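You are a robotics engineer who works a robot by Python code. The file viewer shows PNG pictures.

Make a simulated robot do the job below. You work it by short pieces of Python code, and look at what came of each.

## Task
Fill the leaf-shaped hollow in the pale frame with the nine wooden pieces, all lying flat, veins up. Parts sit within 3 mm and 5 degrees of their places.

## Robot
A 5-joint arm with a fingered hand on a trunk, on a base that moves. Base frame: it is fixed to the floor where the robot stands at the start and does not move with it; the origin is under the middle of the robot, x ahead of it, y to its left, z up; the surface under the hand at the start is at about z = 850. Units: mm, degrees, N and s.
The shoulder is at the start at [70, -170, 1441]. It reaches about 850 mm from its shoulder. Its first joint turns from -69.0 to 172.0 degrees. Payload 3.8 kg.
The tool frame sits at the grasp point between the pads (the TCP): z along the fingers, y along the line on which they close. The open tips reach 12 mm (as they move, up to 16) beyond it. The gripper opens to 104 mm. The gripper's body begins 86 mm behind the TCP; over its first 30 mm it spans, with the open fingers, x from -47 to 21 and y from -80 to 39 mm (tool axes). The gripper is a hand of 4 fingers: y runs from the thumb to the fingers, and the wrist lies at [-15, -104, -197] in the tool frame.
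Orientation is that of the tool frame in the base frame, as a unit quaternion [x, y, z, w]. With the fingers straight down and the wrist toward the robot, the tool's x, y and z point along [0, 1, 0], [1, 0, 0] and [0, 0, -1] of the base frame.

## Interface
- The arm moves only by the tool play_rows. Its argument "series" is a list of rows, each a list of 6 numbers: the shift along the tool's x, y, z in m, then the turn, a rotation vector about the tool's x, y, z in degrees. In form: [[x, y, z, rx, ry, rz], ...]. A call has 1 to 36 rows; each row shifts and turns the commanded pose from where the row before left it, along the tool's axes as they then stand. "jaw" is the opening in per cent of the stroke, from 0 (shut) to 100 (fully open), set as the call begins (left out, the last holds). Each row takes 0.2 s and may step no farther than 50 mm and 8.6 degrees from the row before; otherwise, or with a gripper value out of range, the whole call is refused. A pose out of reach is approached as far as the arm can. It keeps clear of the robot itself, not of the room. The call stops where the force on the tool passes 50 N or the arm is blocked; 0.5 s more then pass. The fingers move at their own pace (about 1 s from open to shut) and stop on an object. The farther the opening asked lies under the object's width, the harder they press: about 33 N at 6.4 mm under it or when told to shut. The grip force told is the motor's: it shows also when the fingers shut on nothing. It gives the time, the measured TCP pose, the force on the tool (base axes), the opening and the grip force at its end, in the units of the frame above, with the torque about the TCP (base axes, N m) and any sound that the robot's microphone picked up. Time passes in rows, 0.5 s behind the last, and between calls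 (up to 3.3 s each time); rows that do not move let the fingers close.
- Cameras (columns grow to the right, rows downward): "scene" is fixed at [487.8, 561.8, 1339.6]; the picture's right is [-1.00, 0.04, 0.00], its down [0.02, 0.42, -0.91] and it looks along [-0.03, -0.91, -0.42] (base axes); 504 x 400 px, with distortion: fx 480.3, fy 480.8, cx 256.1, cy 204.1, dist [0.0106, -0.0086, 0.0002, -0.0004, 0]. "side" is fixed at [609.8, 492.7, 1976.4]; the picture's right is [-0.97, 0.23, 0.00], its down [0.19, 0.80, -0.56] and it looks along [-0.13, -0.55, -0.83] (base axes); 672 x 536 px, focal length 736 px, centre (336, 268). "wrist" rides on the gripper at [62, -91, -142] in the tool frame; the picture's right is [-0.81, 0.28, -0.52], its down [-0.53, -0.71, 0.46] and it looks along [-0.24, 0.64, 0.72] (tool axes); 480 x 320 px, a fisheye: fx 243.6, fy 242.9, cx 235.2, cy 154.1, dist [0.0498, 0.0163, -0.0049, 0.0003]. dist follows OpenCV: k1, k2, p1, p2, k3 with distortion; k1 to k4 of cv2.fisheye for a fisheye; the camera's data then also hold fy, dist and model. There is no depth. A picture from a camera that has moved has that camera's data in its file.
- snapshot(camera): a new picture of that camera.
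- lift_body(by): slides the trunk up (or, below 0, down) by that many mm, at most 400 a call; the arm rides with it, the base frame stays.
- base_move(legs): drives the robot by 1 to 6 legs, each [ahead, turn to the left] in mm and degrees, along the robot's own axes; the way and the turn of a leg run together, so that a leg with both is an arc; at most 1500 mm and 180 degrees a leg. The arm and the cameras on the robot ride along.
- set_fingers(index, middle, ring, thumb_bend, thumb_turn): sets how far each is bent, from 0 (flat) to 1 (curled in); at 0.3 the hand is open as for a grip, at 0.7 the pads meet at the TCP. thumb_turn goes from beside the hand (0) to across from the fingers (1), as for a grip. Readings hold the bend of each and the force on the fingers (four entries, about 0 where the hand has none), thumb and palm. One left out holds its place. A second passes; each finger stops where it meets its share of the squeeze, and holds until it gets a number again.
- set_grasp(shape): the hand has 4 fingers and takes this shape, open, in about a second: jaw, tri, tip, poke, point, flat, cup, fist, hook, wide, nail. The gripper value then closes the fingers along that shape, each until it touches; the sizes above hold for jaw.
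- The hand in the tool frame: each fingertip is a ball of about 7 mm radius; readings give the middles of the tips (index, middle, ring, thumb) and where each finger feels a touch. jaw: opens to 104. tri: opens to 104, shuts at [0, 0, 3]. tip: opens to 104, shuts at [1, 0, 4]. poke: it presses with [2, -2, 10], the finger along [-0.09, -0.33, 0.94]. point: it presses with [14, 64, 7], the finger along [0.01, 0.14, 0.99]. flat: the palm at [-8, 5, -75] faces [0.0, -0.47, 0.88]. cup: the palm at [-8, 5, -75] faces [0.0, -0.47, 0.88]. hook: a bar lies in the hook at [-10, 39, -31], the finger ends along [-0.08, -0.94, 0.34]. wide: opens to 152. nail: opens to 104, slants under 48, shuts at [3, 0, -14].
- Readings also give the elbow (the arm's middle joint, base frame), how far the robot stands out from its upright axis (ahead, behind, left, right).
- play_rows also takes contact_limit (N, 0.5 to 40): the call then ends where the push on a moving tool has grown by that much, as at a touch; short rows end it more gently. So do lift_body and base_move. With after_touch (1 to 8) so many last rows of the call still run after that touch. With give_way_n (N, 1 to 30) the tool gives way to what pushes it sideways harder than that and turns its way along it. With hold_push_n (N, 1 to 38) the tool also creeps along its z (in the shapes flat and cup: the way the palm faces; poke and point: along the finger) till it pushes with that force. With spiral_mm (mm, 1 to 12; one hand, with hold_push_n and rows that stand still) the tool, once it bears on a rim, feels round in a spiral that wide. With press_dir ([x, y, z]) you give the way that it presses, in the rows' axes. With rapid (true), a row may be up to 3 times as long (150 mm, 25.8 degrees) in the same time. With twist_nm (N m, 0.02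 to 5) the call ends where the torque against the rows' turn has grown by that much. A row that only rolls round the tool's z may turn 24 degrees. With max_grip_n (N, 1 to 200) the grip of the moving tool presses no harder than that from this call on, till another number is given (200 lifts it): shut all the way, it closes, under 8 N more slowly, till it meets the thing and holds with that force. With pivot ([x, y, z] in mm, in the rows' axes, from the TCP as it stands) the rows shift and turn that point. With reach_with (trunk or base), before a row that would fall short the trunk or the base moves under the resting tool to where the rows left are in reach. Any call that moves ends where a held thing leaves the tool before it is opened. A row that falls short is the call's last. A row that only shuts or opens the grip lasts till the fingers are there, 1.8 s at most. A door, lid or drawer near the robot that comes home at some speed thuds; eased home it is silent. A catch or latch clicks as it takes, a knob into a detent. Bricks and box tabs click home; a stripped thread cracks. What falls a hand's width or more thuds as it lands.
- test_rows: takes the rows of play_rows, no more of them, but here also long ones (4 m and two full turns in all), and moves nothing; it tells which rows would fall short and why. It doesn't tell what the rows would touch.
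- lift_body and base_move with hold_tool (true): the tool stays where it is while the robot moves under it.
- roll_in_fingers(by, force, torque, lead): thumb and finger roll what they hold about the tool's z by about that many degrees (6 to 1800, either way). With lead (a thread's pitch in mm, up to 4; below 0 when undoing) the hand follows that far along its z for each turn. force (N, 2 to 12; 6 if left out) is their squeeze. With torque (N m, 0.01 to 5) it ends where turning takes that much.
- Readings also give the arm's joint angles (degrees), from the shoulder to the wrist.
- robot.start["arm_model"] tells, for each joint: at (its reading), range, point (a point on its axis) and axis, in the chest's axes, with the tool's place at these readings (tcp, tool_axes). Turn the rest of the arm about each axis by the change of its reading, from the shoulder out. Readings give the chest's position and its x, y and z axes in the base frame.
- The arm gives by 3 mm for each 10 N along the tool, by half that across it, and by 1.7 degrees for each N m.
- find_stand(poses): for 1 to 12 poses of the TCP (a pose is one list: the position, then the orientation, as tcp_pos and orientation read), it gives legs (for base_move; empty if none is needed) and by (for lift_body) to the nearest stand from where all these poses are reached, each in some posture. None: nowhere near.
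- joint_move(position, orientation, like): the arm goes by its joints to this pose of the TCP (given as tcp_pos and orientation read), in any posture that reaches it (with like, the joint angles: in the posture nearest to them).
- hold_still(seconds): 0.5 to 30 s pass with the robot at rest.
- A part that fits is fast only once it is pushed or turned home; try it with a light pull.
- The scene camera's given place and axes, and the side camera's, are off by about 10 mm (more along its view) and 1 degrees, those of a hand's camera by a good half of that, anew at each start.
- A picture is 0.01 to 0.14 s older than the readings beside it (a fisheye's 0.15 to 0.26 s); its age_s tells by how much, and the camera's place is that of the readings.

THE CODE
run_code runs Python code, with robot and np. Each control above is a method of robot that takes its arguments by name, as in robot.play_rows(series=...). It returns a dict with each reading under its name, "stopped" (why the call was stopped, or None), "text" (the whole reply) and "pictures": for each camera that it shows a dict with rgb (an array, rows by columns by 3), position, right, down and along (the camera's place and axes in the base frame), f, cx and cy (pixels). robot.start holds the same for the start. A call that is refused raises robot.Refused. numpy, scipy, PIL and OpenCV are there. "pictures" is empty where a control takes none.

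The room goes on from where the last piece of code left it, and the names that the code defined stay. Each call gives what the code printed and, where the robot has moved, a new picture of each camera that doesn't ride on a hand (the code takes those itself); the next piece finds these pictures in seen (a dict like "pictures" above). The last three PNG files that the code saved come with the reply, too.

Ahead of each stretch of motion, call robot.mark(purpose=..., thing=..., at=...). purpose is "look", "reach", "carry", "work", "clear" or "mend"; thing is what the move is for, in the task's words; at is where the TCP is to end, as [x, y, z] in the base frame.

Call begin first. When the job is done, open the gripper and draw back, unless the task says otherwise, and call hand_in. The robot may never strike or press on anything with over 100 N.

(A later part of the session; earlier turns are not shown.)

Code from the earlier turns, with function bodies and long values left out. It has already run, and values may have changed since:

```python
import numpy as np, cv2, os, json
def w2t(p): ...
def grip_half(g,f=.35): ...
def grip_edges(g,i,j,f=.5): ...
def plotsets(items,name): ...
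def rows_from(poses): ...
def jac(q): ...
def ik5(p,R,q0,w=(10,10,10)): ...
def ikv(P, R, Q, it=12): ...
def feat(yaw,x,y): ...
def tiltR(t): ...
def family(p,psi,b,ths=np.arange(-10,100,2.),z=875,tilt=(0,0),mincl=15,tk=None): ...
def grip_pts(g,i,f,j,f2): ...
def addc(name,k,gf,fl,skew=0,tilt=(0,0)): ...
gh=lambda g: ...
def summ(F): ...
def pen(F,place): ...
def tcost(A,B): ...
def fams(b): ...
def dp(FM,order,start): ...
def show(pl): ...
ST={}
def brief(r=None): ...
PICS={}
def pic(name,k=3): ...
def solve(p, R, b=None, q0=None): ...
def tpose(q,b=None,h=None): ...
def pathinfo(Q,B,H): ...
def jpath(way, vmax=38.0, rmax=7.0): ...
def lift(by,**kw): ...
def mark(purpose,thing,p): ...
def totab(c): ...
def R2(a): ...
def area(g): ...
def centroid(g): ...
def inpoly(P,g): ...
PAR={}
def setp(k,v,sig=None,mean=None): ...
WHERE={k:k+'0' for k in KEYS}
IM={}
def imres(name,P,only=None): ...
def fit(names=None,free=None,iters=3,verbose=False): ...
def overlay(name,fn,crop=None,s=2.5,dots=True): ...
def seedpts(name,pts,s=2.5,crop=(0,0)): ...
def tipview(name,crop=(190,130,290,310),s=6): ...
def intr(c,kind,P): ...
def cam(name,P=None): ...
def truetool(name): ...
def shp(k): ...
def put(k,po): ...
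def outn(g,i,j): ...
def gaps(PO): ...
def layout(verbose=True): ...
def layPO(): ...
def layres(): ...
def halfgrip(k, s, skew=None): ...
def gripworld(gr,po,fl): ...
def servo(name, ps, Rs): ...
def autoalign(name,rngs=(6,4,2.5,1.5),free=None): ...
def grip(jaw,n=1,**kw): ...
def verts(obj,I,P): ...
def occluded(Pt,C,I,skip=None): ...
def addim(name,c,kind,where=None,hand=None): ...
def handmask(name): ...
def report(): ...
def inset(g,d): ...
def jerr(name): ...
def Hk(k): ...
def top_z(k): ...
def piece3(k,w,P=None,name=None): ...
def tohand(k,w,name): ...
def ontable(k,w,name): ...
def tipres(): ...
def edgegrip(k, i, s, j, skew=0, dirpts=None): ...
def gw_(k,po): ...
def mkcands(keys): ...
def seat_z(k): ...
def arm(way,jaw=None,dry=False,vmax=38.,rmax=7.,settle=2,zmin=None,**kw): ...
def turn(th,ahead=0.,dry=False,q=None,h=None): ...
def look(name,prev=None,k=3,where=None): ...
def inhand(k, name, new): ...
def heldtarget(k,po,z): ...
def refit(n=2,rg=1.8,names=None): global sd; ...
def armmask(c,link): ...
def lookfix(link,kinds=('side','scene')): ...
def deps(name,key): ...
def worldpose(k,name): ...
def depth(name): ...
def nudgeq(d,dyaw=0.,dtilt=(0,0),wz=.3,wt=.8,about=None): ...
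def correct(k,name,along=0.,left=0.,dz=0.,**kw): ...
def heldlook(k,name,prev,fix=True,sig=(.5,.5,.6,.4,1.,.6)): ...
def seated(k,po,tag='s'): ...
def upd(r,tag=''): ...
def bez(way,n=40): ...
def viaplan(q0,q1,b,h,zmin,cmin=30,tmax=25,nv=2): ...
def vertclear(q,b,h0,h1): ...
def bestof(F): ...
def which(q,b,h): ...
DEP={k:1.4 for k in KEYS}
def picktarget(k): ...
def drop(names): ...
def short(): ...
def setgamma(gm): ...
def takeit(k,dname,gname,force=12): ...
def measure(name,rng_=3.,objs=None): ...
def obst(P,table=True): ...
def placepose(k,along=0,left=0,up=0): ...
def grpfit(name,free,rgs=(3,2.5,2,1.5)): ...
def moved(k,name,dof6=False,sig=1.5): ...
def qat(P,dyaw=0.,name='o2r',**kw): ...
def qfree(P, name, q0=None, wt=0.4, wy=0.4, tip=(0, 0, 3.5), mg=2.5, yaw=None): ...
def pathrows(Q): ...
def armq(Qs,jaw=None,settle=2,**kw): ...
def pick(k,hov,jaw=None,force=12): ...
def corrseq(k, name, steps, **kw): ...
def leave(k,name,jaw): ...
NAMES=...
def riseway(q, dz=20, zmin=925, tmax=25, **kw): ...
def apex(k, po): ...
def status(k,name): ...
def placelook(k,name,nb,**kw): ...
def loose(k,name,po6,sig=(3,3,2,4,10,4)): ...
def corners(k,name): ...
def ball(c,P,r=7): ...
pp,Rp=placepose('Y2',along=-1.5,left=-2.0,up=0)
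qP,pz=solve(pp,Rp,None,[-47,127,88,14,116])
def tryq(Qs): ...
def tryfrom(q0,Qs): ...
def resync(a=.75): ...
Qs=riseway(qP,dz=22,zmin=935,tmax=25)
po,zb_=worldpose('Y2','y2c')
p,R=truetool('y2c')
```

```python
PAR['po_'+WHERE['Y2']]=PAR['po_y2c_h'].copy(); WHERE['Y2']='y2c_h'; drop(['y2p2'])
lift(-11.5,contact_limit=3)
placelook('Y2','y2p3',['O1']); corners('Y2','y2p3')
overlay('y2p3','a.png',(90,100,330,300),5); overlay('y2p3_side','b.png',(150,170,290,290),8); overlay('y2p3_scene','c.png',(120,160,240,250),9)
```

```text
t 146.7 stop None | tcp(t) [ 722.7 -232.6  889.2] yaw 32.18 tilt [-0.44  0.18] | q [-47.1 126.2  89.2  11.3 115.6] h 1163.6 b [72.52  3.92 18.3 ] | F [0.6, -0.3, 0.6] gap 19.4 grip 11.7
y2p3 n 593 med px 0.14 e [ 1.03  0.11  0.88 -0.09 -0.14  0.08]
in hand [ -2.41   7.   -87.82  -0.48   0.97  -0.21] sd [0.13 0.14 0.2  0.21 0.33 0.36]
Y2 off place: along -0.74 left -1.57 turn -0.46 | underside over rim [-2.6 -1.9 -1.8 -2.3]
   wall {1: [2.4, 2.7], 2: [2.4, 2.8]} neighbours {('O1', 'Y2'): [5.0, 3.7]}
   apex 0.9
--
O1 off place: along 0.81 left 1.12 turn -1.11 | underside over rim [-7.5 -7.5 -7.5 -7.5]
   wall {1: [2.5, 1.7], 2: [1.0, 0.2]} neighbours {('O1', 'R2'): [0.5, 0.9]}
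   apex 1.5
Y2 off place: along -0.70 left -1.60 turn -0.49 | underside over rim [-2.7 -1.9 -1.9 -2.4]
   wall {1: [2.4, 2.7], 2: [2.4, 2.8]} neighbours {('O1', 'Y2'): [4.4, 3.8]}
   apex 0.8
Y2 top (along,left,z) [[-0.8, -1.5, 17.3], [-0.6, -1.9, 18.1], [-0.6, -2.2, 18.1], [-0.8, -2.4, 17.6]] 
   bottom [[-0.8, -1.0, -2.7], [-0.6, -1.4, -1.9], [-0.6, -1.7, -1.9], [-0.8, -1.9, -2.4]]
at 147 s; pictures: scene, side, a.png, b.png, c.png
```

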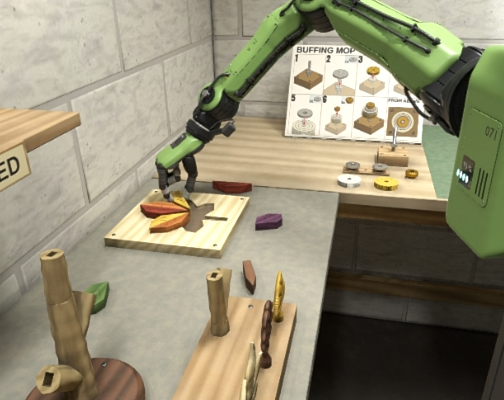

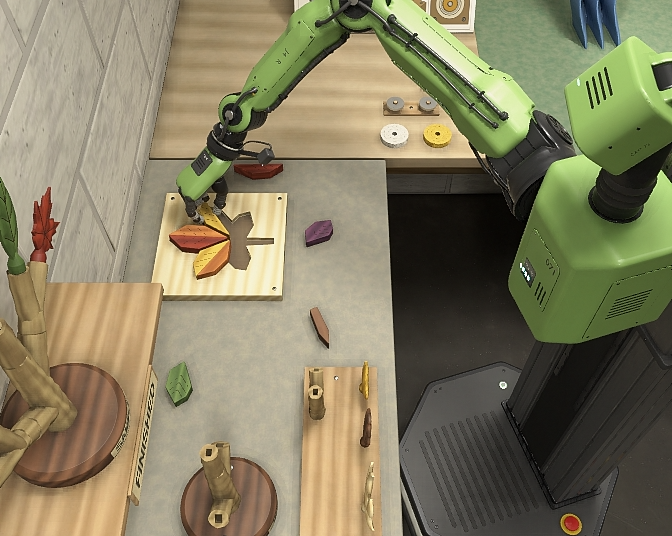

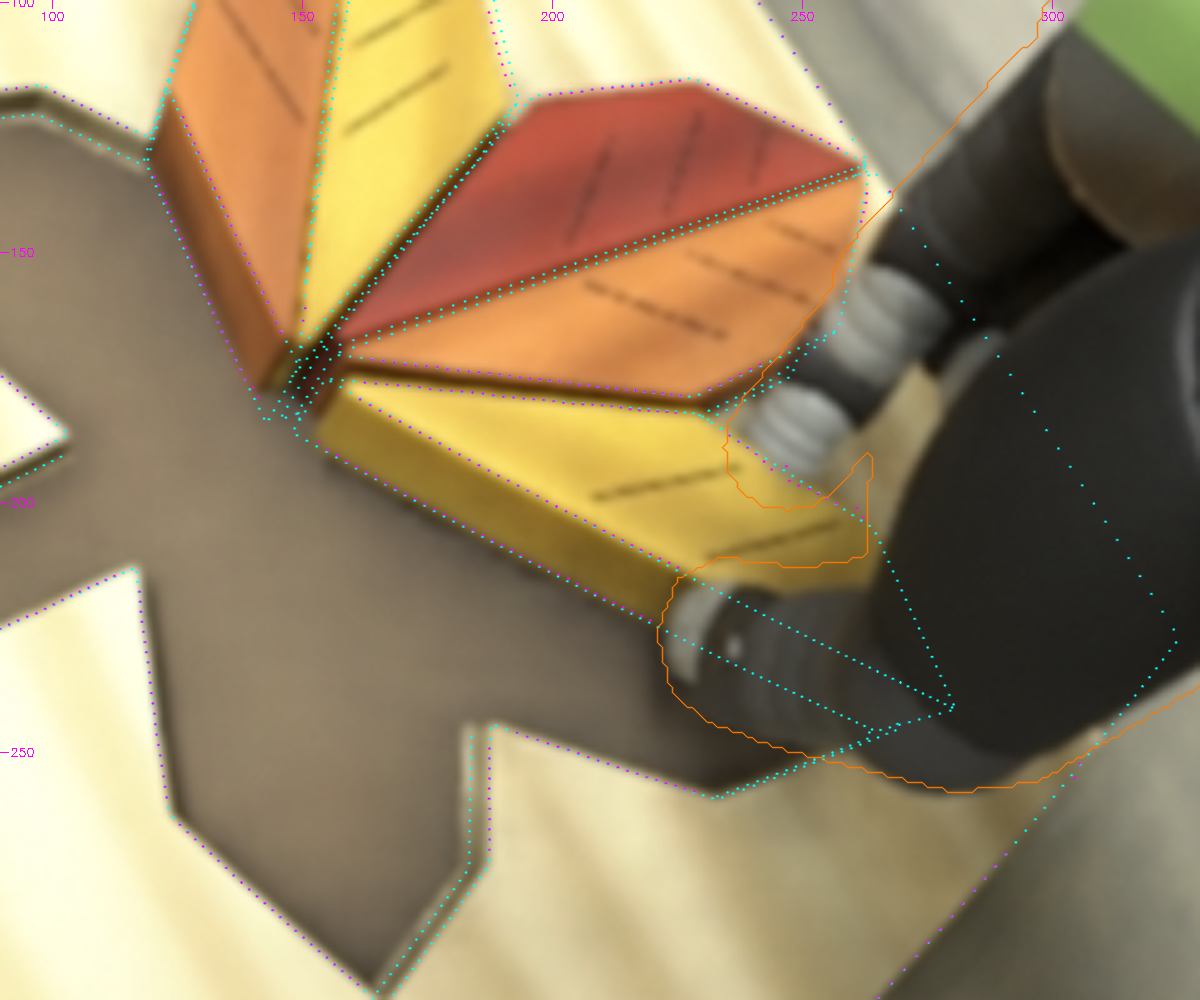

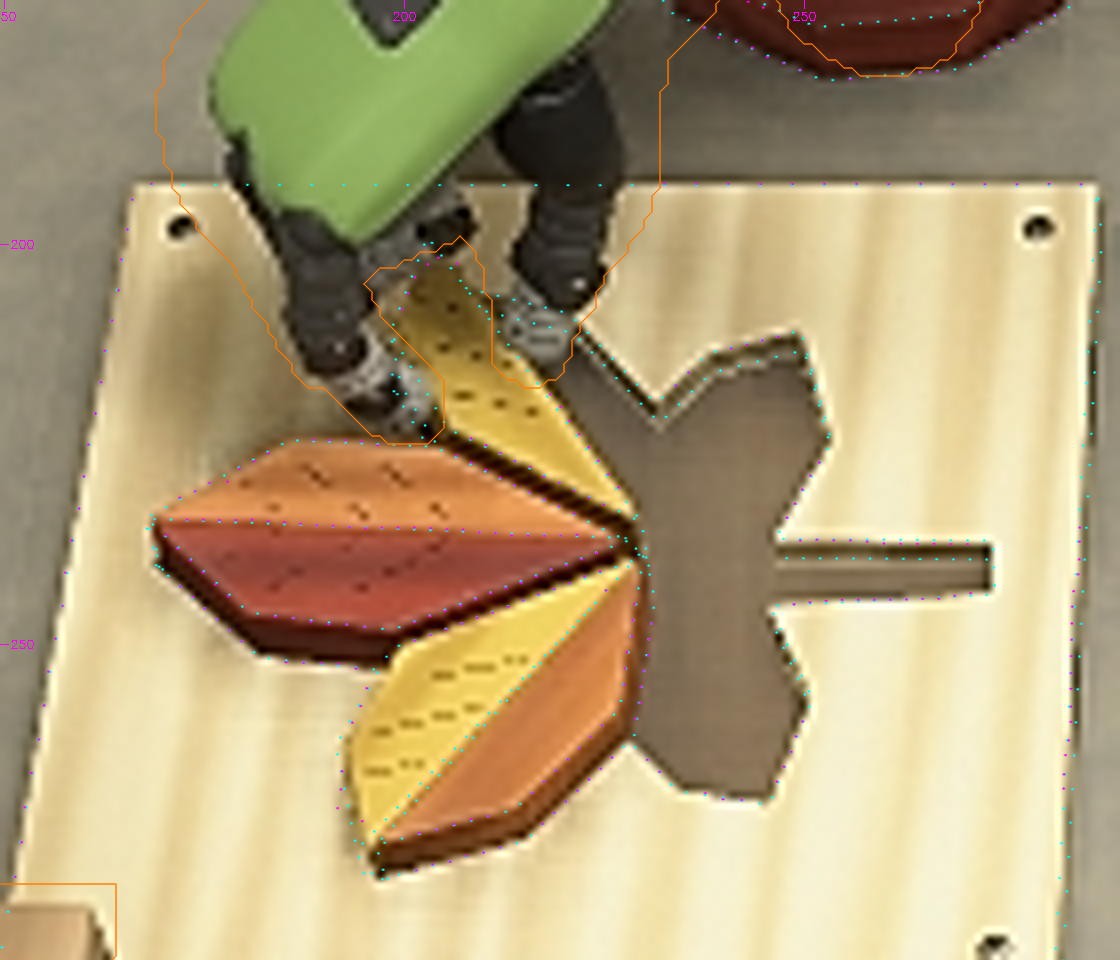

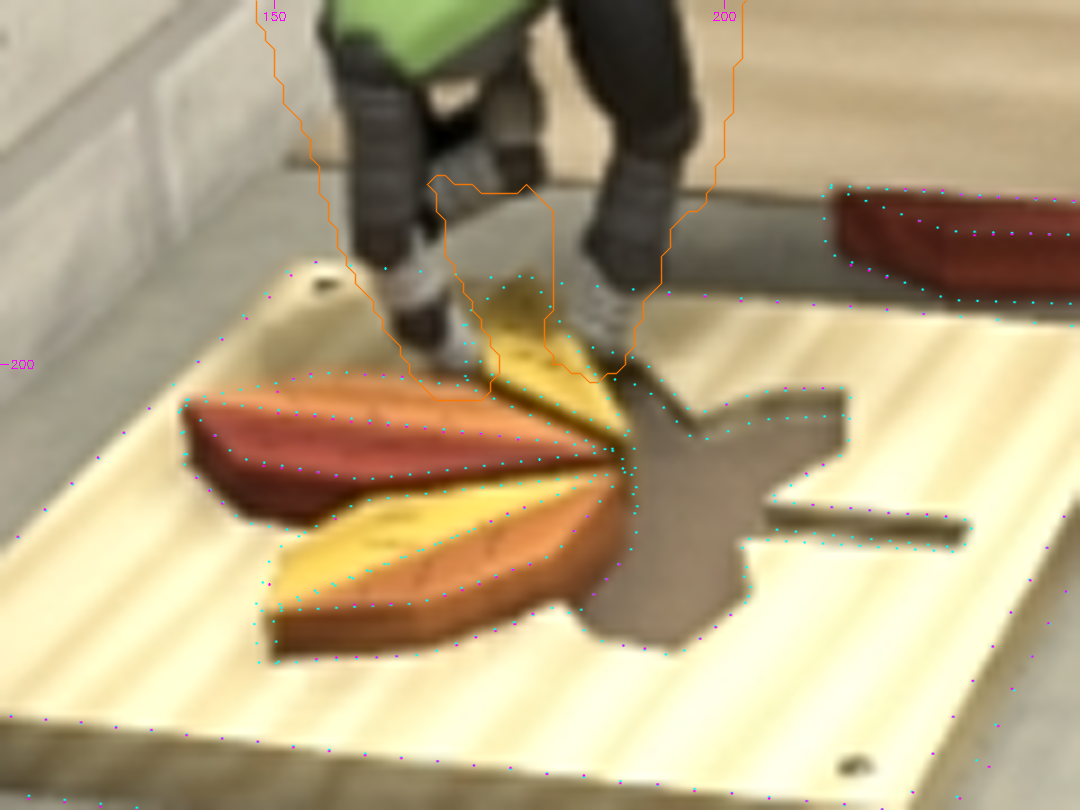

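```python
Qs=corrseq('Y2','y2p3',[(-.4,-.6,-1.5),(-.1,.4,-3),(0,.9,-4.2),(0,.9,-5.)])
mark('carry',NAMES['Y2'],placepose('Y2')[0])
r=armq(np.array(Qs),settle=2,contact_limit=3)
placelook('Y2','y2p4',['O1']); corners('Y2','y2p4')
overlay('y2p4','a.png',(90,100,330,300),5); overlay('y2p4_side','b.png',(150,170,290,290),8)
```

```text
nudge [ 1.03  0.58 -1.43] [-0.84  0.06  0.46] dq [-0.54  0.76 -0.22 -0.12 -0.1 ]
nudge [ 2.03  1.05 -2.88] [-1.39  0.13  0.44] dq [-1.01  1.36 -0.34 -0.46  0.18]
nudge [ 2.5   1.34 -4.05] [-1.75  0.18  0.42] dq [-1.33  1.73 -0.4  -0.69  0.35]
nudge [ 2.5   1.38 -4.84] [-1.9   0.2   0.42] dq [-1.48  1.85 -0.39 -0.83  0.38]
armq: 6 rows, clearance 57
t 148.1 stop None | tcp(t) [ 725.5 -232.1  883.4] yaw 32.74 tilt [ 0.76 -1.11] | q [-48.3 128.   88.7  11.1 116. ] h 1163.6 b [72.47  3.92 18.3 ] | F [0.8, 0.2, -0.2] gap 19.4 grip 11.8
   mean force [-0.07, 0.02, -0.29] touch [[1.3, 11.1, 4.6], None, None, [-0.3, -11.6, 1.6]]
y2p4 n 620 med px 0.13 e [ 0.03  0.17  0.41 -0.17 -0.13  0.04]
in hand [ -2.52   6.98 -88.13   0.06  -0.12   0.38] sd [0.14 0.14 0.23 0.23 0.39 0.4 ]
Y2 off place: along -0.56 left 0.57 turn -0.26 | underside over rim [-8.7 -8.3 -7.7 -7. ]
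   wall {1: [0.3, 0.4], 2: [0.7, 1.0]} neighbours {('O1', 'Y2'): [2.7, 1.9]}
   apex 2.5
--
O1 off place: along 0.68 left 1.14 turn -0.96 | underside over rim [-7.5 -7.5 -7.5 -7.5]
   wall {1: [2.5, 1.8], 2: [1.1, 0.4]} neighbours {('O1', 'R2'): [0.6, 0.7]}
   apex 1.4
Y2 off place: along -0.53 left 0.56 turn -0.28 | underside over rim [-8.7 -8.3 -7.7 -7.1]
   wall {1: [0.3, 0.4], 2: [0.7, 1.0]} neighbours {('O1', 'Y2'): [2.5, 1.9]}
   apex 2.5
Y2 top (along,left,z) [[-0.8, 1.0, 11.2], [-0.7, 0.8, 11.7], [-0.7, 0.7, 12.3], [-0.8, 0.6, 12.9]] 
   bottom [[-0.5, 0.8, -8.7], [-0.4, 0.5, -8.3], [-0.4, 0.4, -7.7], [-0.5, 0.3, -7.1]]
at 148 s; pictures: scene, side, a.png, b.png
```

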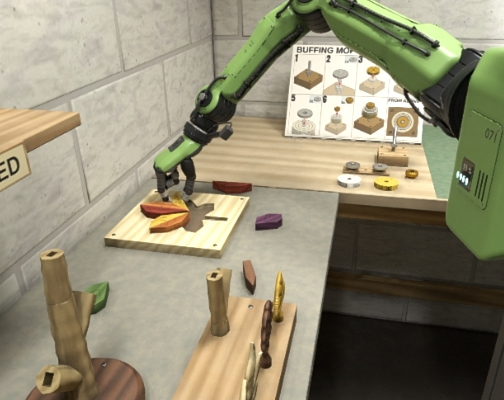

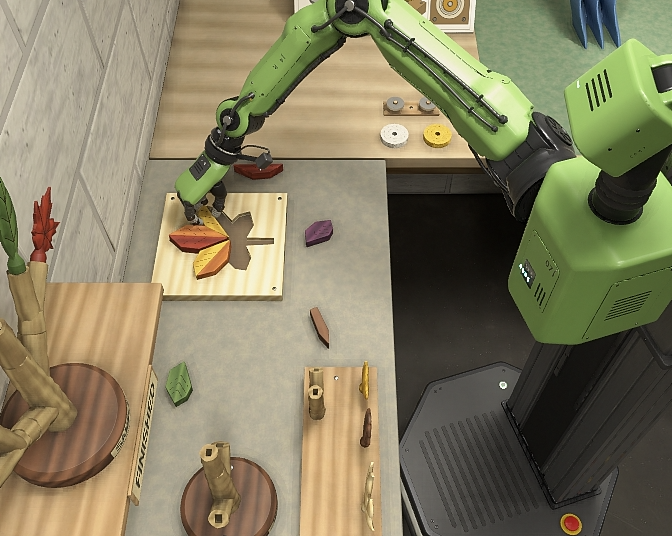

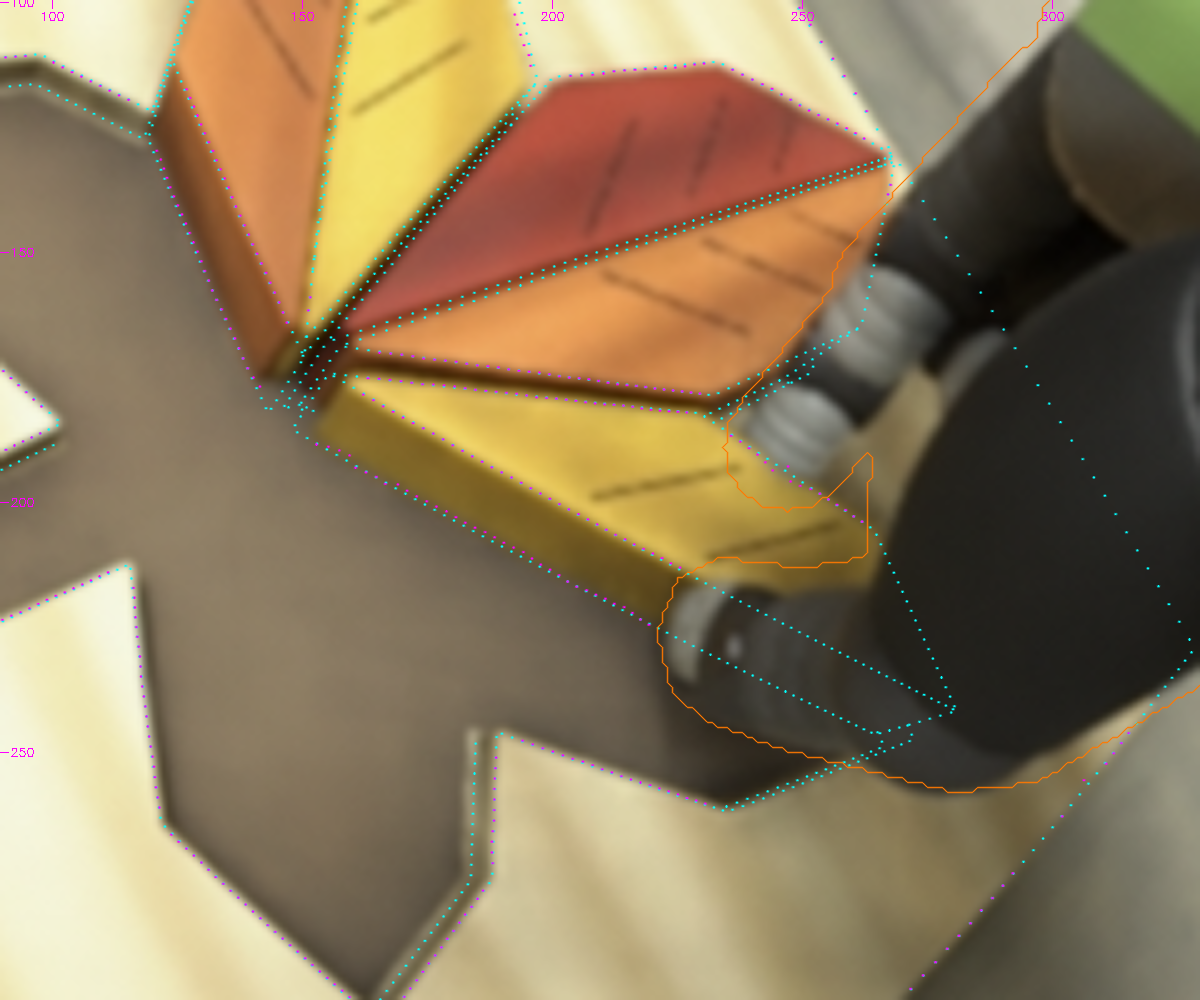

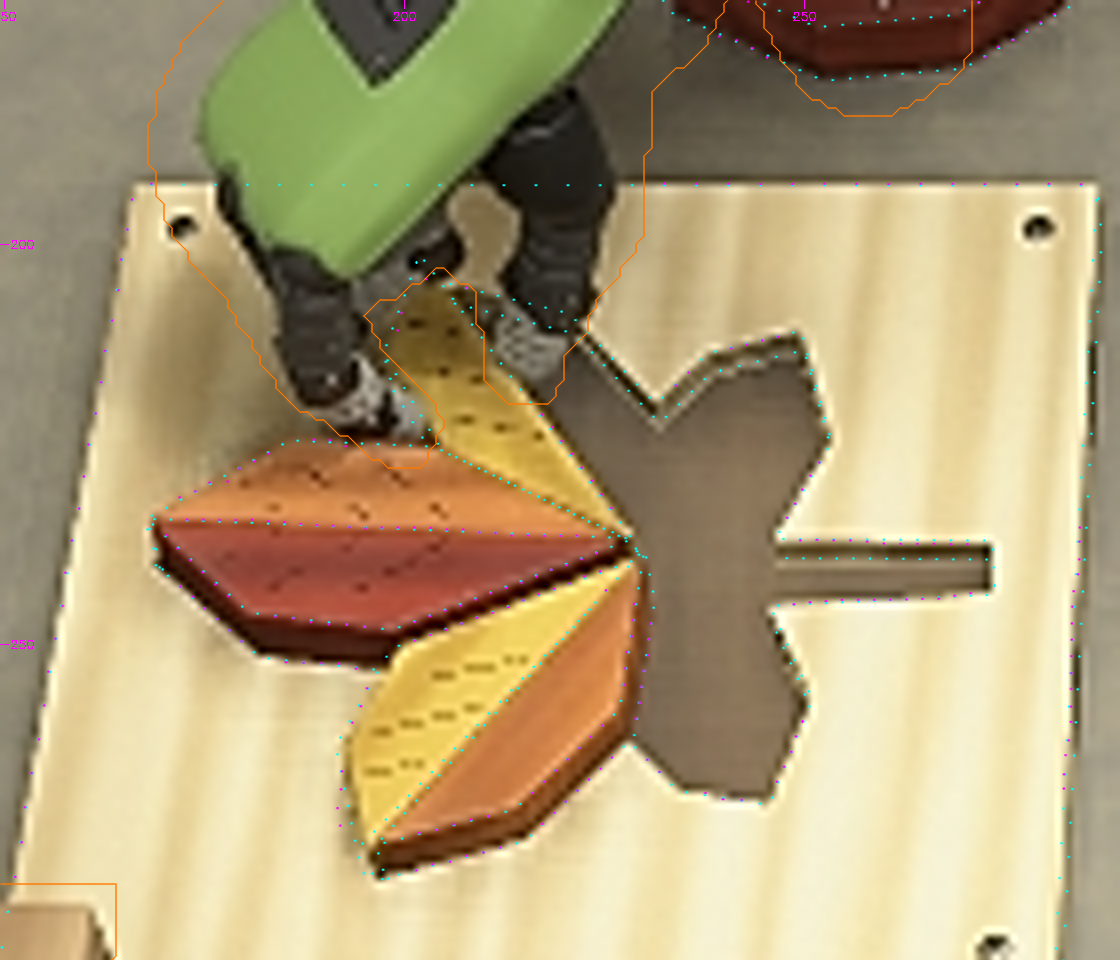

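```python
leave('Y2','y2p4',27)
DEP['R1']=1.0
ps,Rs=picktarget('R1'); qR,pz=solve(ps,Rs,None,[10,37,80,-98,97]); print(ps,qR,ps[2]-pz); hR=ps[2]-pz+38
print(which(qR,ST['b'],ps[2]-pz))
look('y2r'); autoalign('y2r',(3,2,1.5)); f=moved('Y2','y2r'); grpfit('y2r',[f],(2.5,2,1.5)); status('Y2','y2r'); overlay('y2r','a.png',(90,100,330,300),5)
pt,Rt=truetool('y2r'); tp=np.array(ST['r']['fingertips']); print('index',pt+Rt@tp[0],'thumb',pt+Rt@tp[3])
```

```text
t 149.4 stop None | tcp(t) [ 725.4 -232.7  883.5] yaw 32.68 tilt [ 0.73 -0.95] | q [-48.3 128.   88.7  11.1 116. ] h 1163.6 b [72.43  3.9  18.3 ] | F [-0.5, -1.3, 0.2] gap 27.8 grip 0.1
   tips [0.4, 18.6, 4.2] [-0.1, -21.6, 2.7] [1.8, 0.1, 0.0, 0.1, 0.0, 0.0] {'touch': [[6.1, 27.2, -2.6], None, None, None]}
[ 642.28 -367.8   873.  ] [ 11.94  37.84  79.57 -97.51  93.9 ] 1331.8470627791485
[(15, [697.0, -272.0, 1015.0], 141), (5, [338.0, -306.0, 1076.0], 159), (6, [338.0, -306.0, 1076.0], 166)]
y2r n 595 med px 0.15 e [ 0.02  0.27  0.39 -0.23 -0.12  0.08]
Y2 off place: along -0.63 left -0.42 turn 0.02 | underside over rim [-7.5 -7.5 -7.5 -7.5]
   wall {1: [1.3, 1.3], 2: [1.4, 1.6]} neighbours {('O1', 'Y2'): [3.7, 2.8]}
   apex 2.0
index [ 741.7  -221.77  879.22] thumb [ 708.14 -243.88  881.19]
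at 149 s; pictures: scene, side, a.png
```

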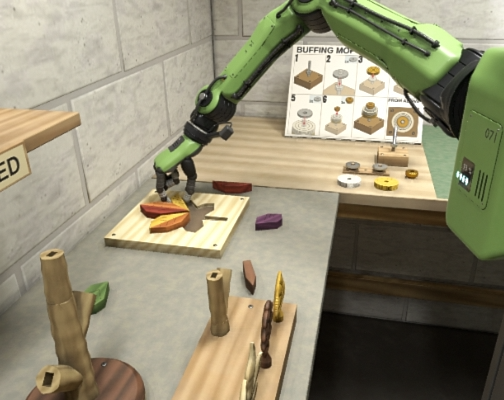

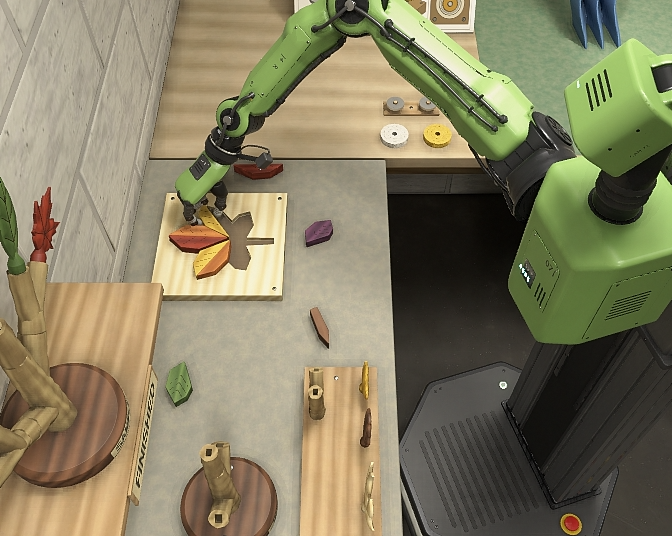

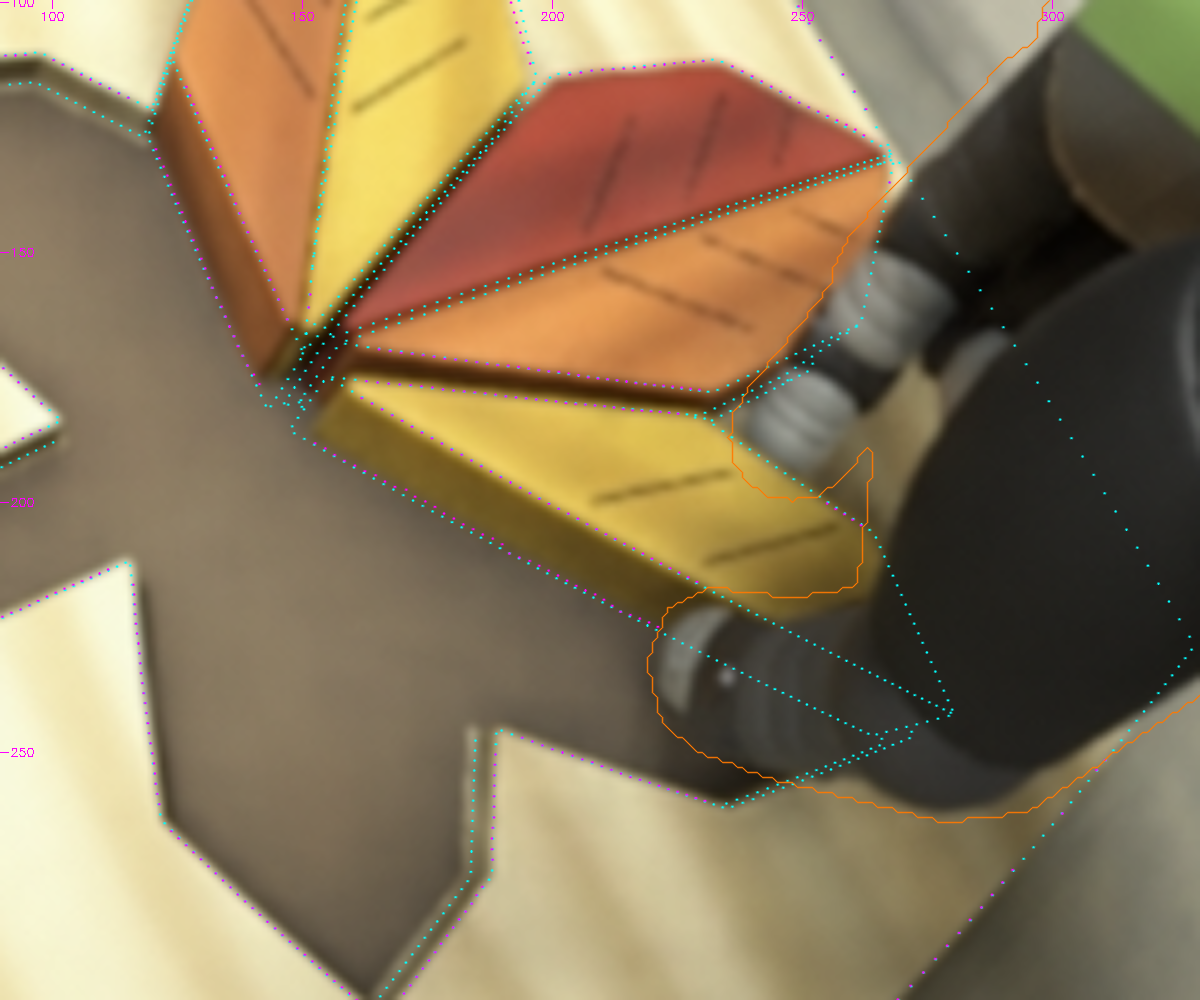

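```python
q1=nudgeq(np.array([1.2,-1.8,2.5]),wz=1,wt=.3); q2=nudgeq(np.array([1.8,-2.4,8]),wz=1,wt=.3)
mark('clear',NAMES['Y2'],pt+[2,-2,40])
armq(np.array([q1,q2]),settle=0)
mark('reach',NAMES['R1'],ps)
lift(hR-ST['h']); look('r1a'); lookfix('r1a'); resync()
way=viaplan(ST['q'],qR,ST['b'],ST['h'],905,tmax=30); Q,W,cl=arm(way,dry=True); print(np.c_[W,cl].round(0))
arm(way,jaw=42,settle=2,zmin=900); look('r1h')
autoalign('r1a',(5,3,2)); fs=[moved(k,'r1a',sig=1.) for k in ('R2','O1','Y2')]; grpfit('r1a',fs)
for k in ('R2','O1','Y2'): status(k,'r1a')
IM['r1h']['where']=dict(WHERE); autoalign('r1h',(6,4,2.5,1.5)); overlay('r1a','a.png'); overlay('r1h','b.png'); overlay('r1a_side','c.png',crop=(150,190,290,300),s=8)
q,by=servo('r1h',ps,Rs)
```

```text
nudge [ 1.2 -1.8  2.5] [ 0.32 -0.05  0.  ] dq [ 0.3  -0.31 -0.47  0.73 -0.12]
nudge [ 1.8 -2.4  8. ] [ 1.3  -0.16  0.01] dq [ 1.2  -1.01 -0.73  1.82 -0.23]
armq: 2 rows, clearance 57
t 150.3 stop None | tcp(t) [ 727.8 -235.4  891.5] yaw 32.59 tilt [-0.13 -0.19] | q [-47.4 127.   88.2  12.3 115.8] h 1163.6 b [72.44  3.81 18.3 ] | F [-0.3, -0.3, -0.5] gap 29.7 grip 0.0
   mean force None touch None
t 153.2 stop None | tcp(t) [ 726.8 -235.4 1095.4] yaw 32.68 tilt [-0.04 -0.25] | q [-47.3 127.   88.1  12.4 115.8] h 1369.6 b [72.55  3.87 18.3 ] | F [-0.8, -0.3, 0.9] gap 29.6 grip 0.1
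resync [-47.36 127.06  88.02  12.49 115.91]
  via: clear 71 z 911..1098 tilt 28 length 265 (direct 245) rows 21
arm: 21 rows, clearance 71, tcp z 911..1098, tilt max 28, end [ 642.4 -367.8  910.8]
[[ 728. -234. 1098.   71.]
 [ 726. -241. 1095.   74.]
 [ 722. -252. 1089.   79.]
 [ 716. -266. 1081.   87.]
 [ 711. -279. 1072.   95.]
 [ 707. -290. 1064.  102.]
 [ 704. -299. 1056.  110.]
 [ 701. -309. 1047.  116.]
 [ 699. -318. 1038.  123.]
 [ 697. -326. 1029.  129.]
 [ 695. -334. 1018.  135.]
 [ 693. -342. 1007.  141.]
 [ 690. -349.  994.  148.]
 [ 686. -355.  981.  145.]
 [ 682. -360.  967.  132.]
 [ 677. -363.  953.  119.]
 [ 671. -365.  940.  108.]
 [ 665. -367.  929.   98.]
 [ 658. -367.  920.   91.]
 [ 651. -367.  914.   86.]
 [ 645. -368.  911.   84.]
 [ 642. -368.  911.   84.]]
arm: 21 rows, clearance 71, tcp z 911..1098, tilt max 28, end [ 642.4 -367.8  910.8]
t 158.4 stop None | tcp(t) [ 641.8 -368.6  910.5] yaw -85.67 tilt [0. 0.] | q [ 11.8  37.8  79.4 -97.2  94. ] h 1369.6 b [72.57  3.83 18.3 ] | F [0.2, -0.4, 0.1] gap 44.7 grip 0.0
   q err [-0.14 -0.04 -0.17  0.31  0.1 ]
r1a n 276 med px 0.11 e [ 0.21 -0.06  0.87 -0.1  -0.13 -0.04]
R2 off place: along 0.15 left 0.65 turn -0.70 | underside over rim [-7.5 -7.5 -7.5 -7.5]
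   wall {1: [0.1, 0.6], 2: [0.4, 0.9]} neighbours {('O1', 'R2'): [1.0, 1.8], ('R2', 'Y1'): [2.7, 1.4]}
   apex 1.8
O1 off place: along 1.03 left 0.72 turn -1.04 | underside over rim [-7.5 -7.5 -7.5 -7.5]
   wall {1: [2.0, 1.4], 2: [0.5, -0.2]} neighbours {('O1', 'R2'): [1.0, 1.8], ('O1', 'Y2'): [3.1, 1.9]}
   apex 1.6
Y2 off place: along -1.16 left 0.04 turn 0.25 | underside over rim [-7.5 -7.5 -7.5 -7.5]
   wall {1: [1.0, 0.8], 2: [1.4, 1.5]} neighbours {('O1', 'Y2'): [3.1, 1.9]}
   apex 2.8
r1h n 288 med px 0.09 e [-0.96  1.37 -0.4   0.16  0.06 -0.1 ]
servo: shift [  0.76  -0.7  -36.98] turn [-0.18 -0.07  0.11] dq [ 0.06  0.22  0.35 -0.3  -0.16] arm dz 3.1 trunk -40.1
at 158 s; pictures: scene, side, a.png, b.png, c.png
```

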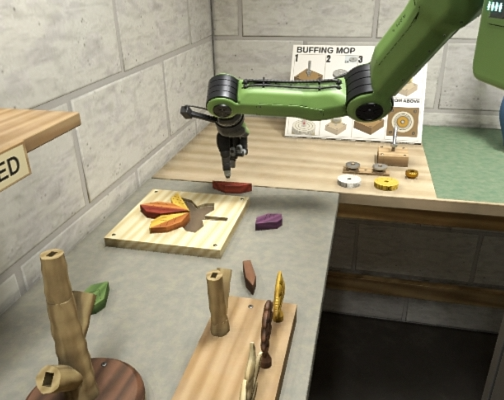

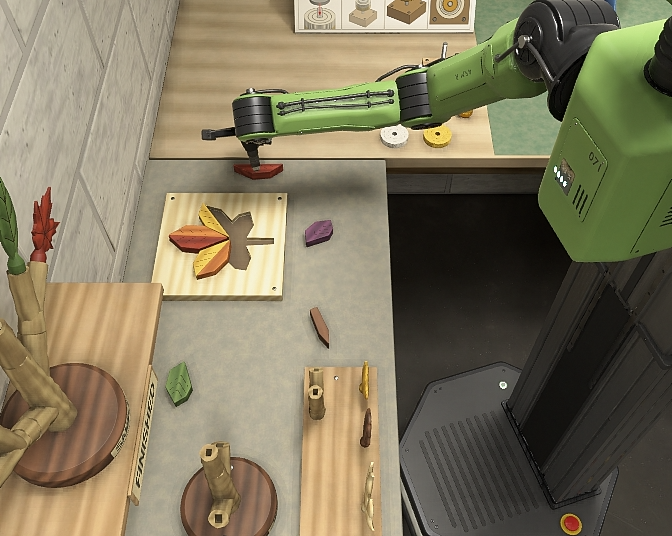

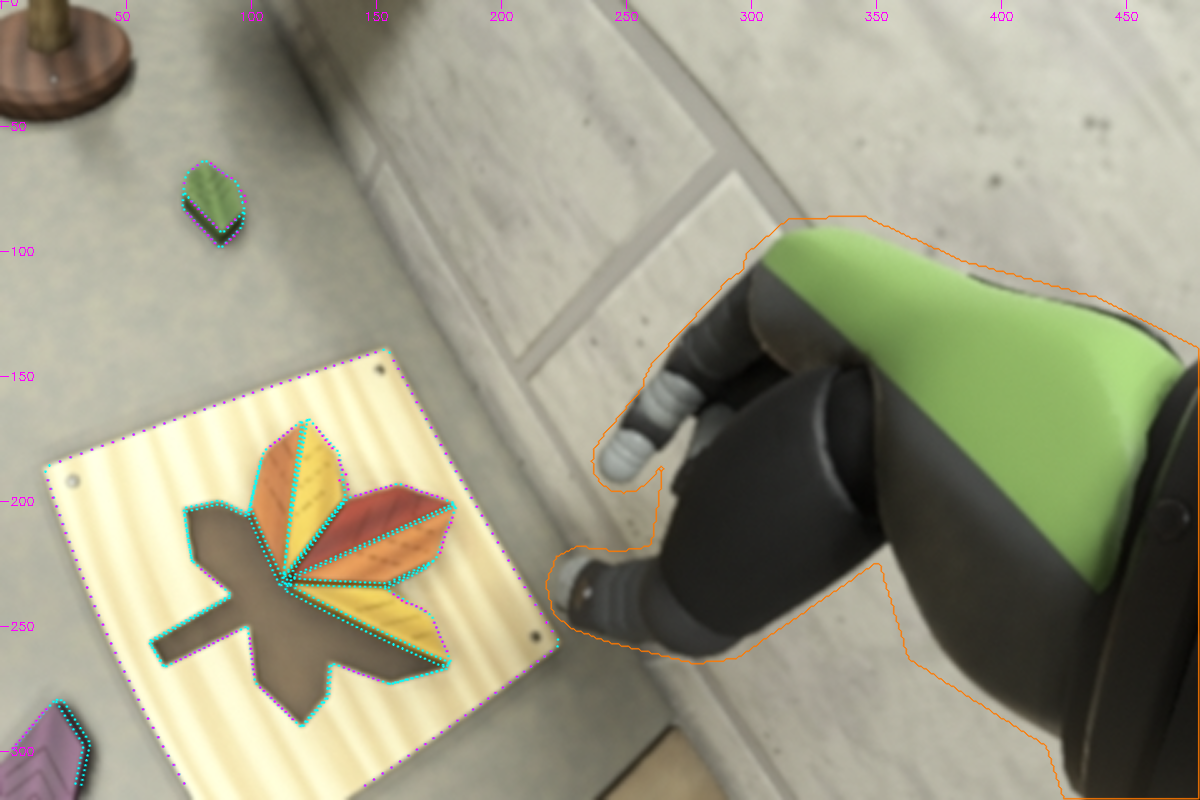

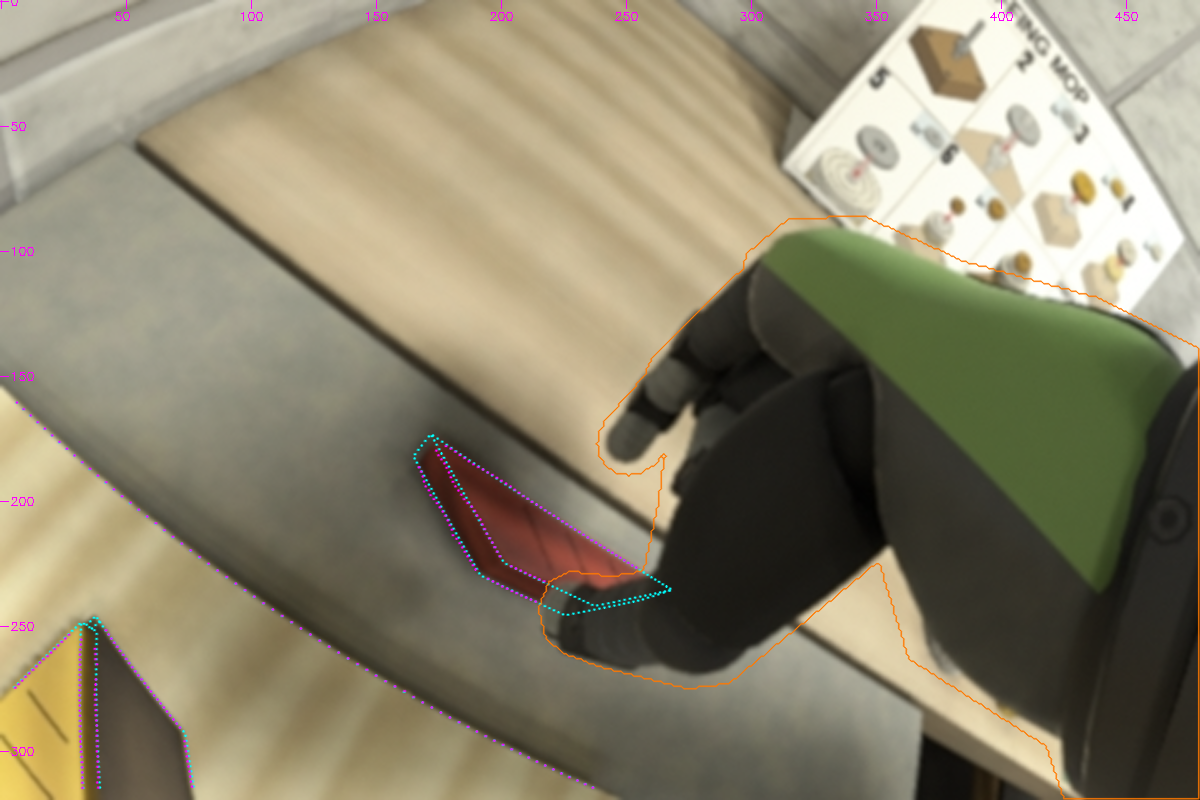

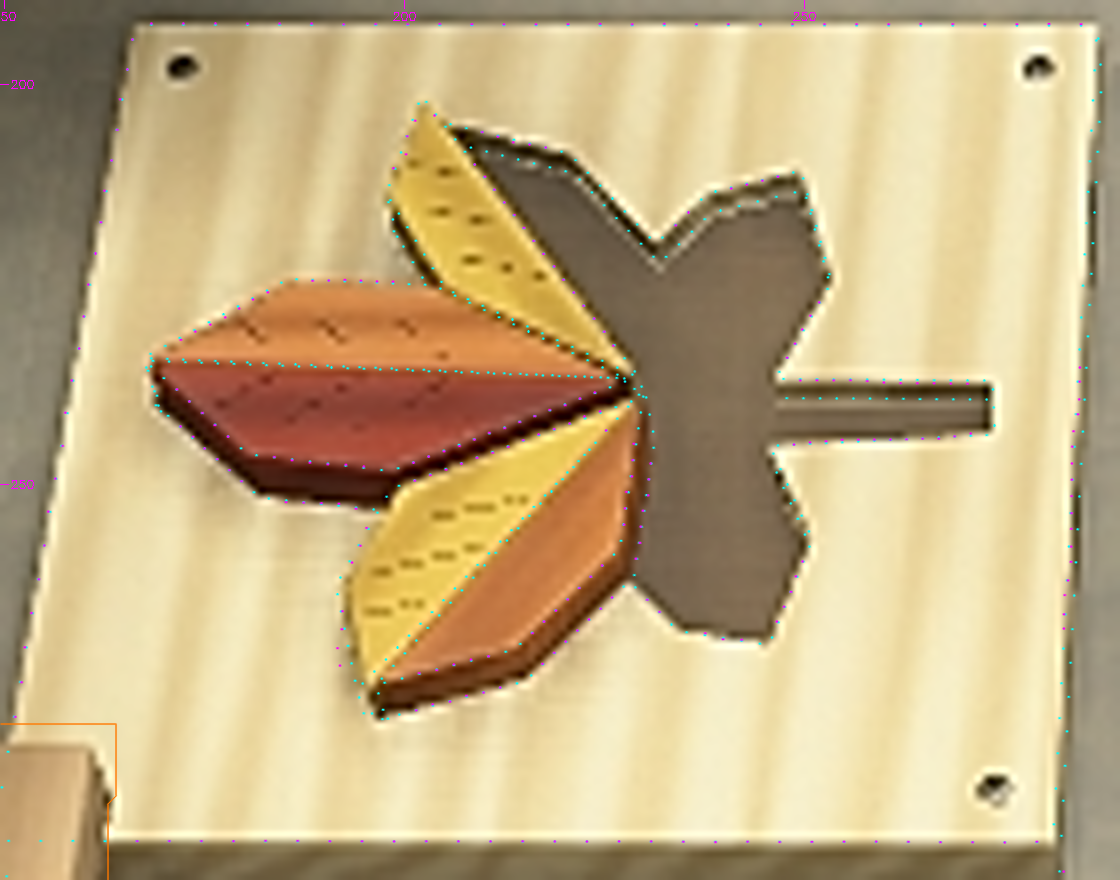

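```python
DEP['R1']=1.0
d=pick('R1','r1h'); overlay(d,'a.png',(130,120,330,300),6)
pt,Rt=truetool(d); tp=np.array(ST['r']['fingertips']); print('index',pt+Rt@tp[0],'thumb',pt+Rt@tp[3],'top',top_z('R1'),'tcp',pt,w2t(ST['p']))
```

```text
servo: shift [  0.76  -0.7  -36.98] turn [-0.18 -0.07  0.11] dq [ 0.06  0.22  0.35 -0.3  -0.16] arm dz 3.1 trunk -40.1
t 159.4 stop None | tcp(t) [ 643.1 -367.7  874. ] yaw -85.67 tilt [0. 0.] | q [ 11.9  37.8  79.3 -97.1  94. ] h 1332.6 b [72.54  3.85 18.3 ] | F [0.6, 0.3, 0.3] gap 44.7 grip 0.0
r1hd n 275 med px 0.12 e [-1.05 -1.06 -0.45  0.04 -0.01 -0.17]
miss [-0.1   0.53 -1.05]
index [ 644.   -397.08  869.62] thumb [ 639.24 -338.47  871.18] top 872.0046870770166 tcp [ 642.21 -368.34  874.05] [ 643.14 -367.67  874.  ]
at 159 s; pictures: scene, side, a.png
```

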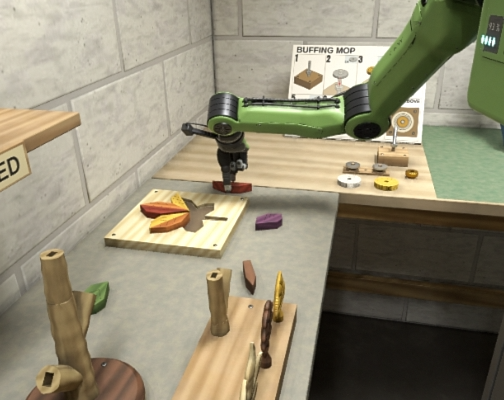

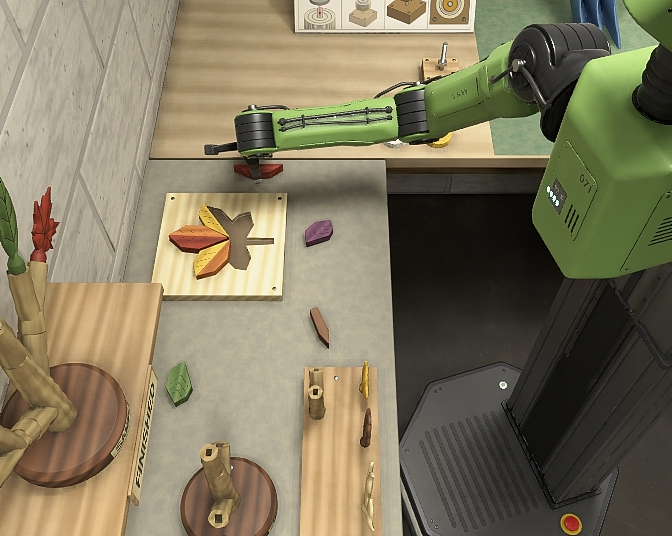

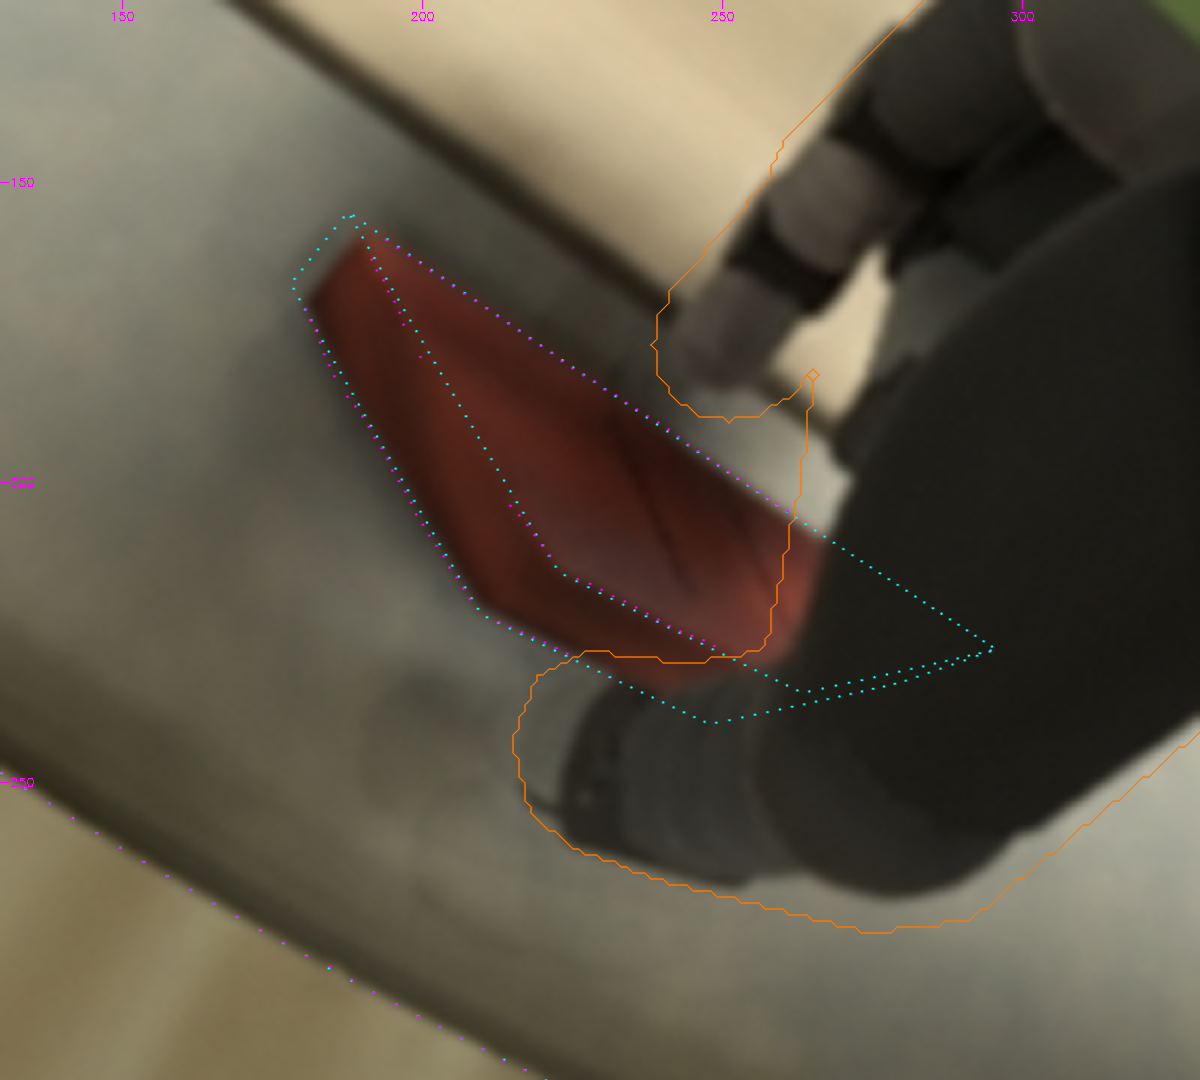

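```python
q=nudgeq(np.array([0,.4,-.9]),wz=1,wt=.5); armq([q],settle=1)
look('r1e'); autoalign('r1e',(3,2,1.5)); p,R=truetool('r1e'); print('miss',((p-ps)@R).round(2),'DEP',p[2]-top_z('R1'))
takeit('R1','r1e','r1g'); overlay('r1g','a.png',(130,120,330,300),6)
```

```text
nudge [-0.   0.4 -0.9] [ 0.08 -0.01  0.  ] dq [-0.   -0.08 -0.1   0.13  0.04]
armq: 2 rows, clearance 46
t 160.0 stop None | tcp(t) [ 641.8 -367.7  872.9] yaw -85.67 tilt [ 0.11 -0.01] | q [ 11.8  37.6  79.1 -96.9  94.1] h 1332.6 b [72.53  3.86 18.29] | F [0.8, 0.1, 0.4] gap 44.7 grip 0.2
   mean force None touch None
r1e n 278 med px 0.12 e [-0.79 -1.04  0.61  0.12 -0.03 -0.14]
miss [-0.22  0.56 -0.35] DEP 1.3432593927878997
t 161.9 stop None | tcp(t) [ 641.7 -368.1  872.9] yaw -85.67 tilt [ 0.11 -0.01] | q [ 11.8  37.7  79.1 -96.9  94.1] h 1332.6 b [72.53  3.86 18.29] | F [0.7, 0.0, 0.9] gap 22.2 grip 12.3
   tips [-0.3, 15.2, 3.2] [-0.1, -18.3, 2.2] [9.9, 0.0, 0.0, 0.1, 9.8, 0.0] {'touch': [[0.6, 11.9, 3.2], None, None, [0.9, -11.0, 1.7]]}
in hand [  1.64  -1.1  -92.95  -0.16   0.1    0.03] [0.31 0.28 0.24 0.4  0.37 0.21] e [-0.37 -0.31 -0.49  0.02  0.03 -0.07]
at 162 s; pictures: scene, side, a.png
```

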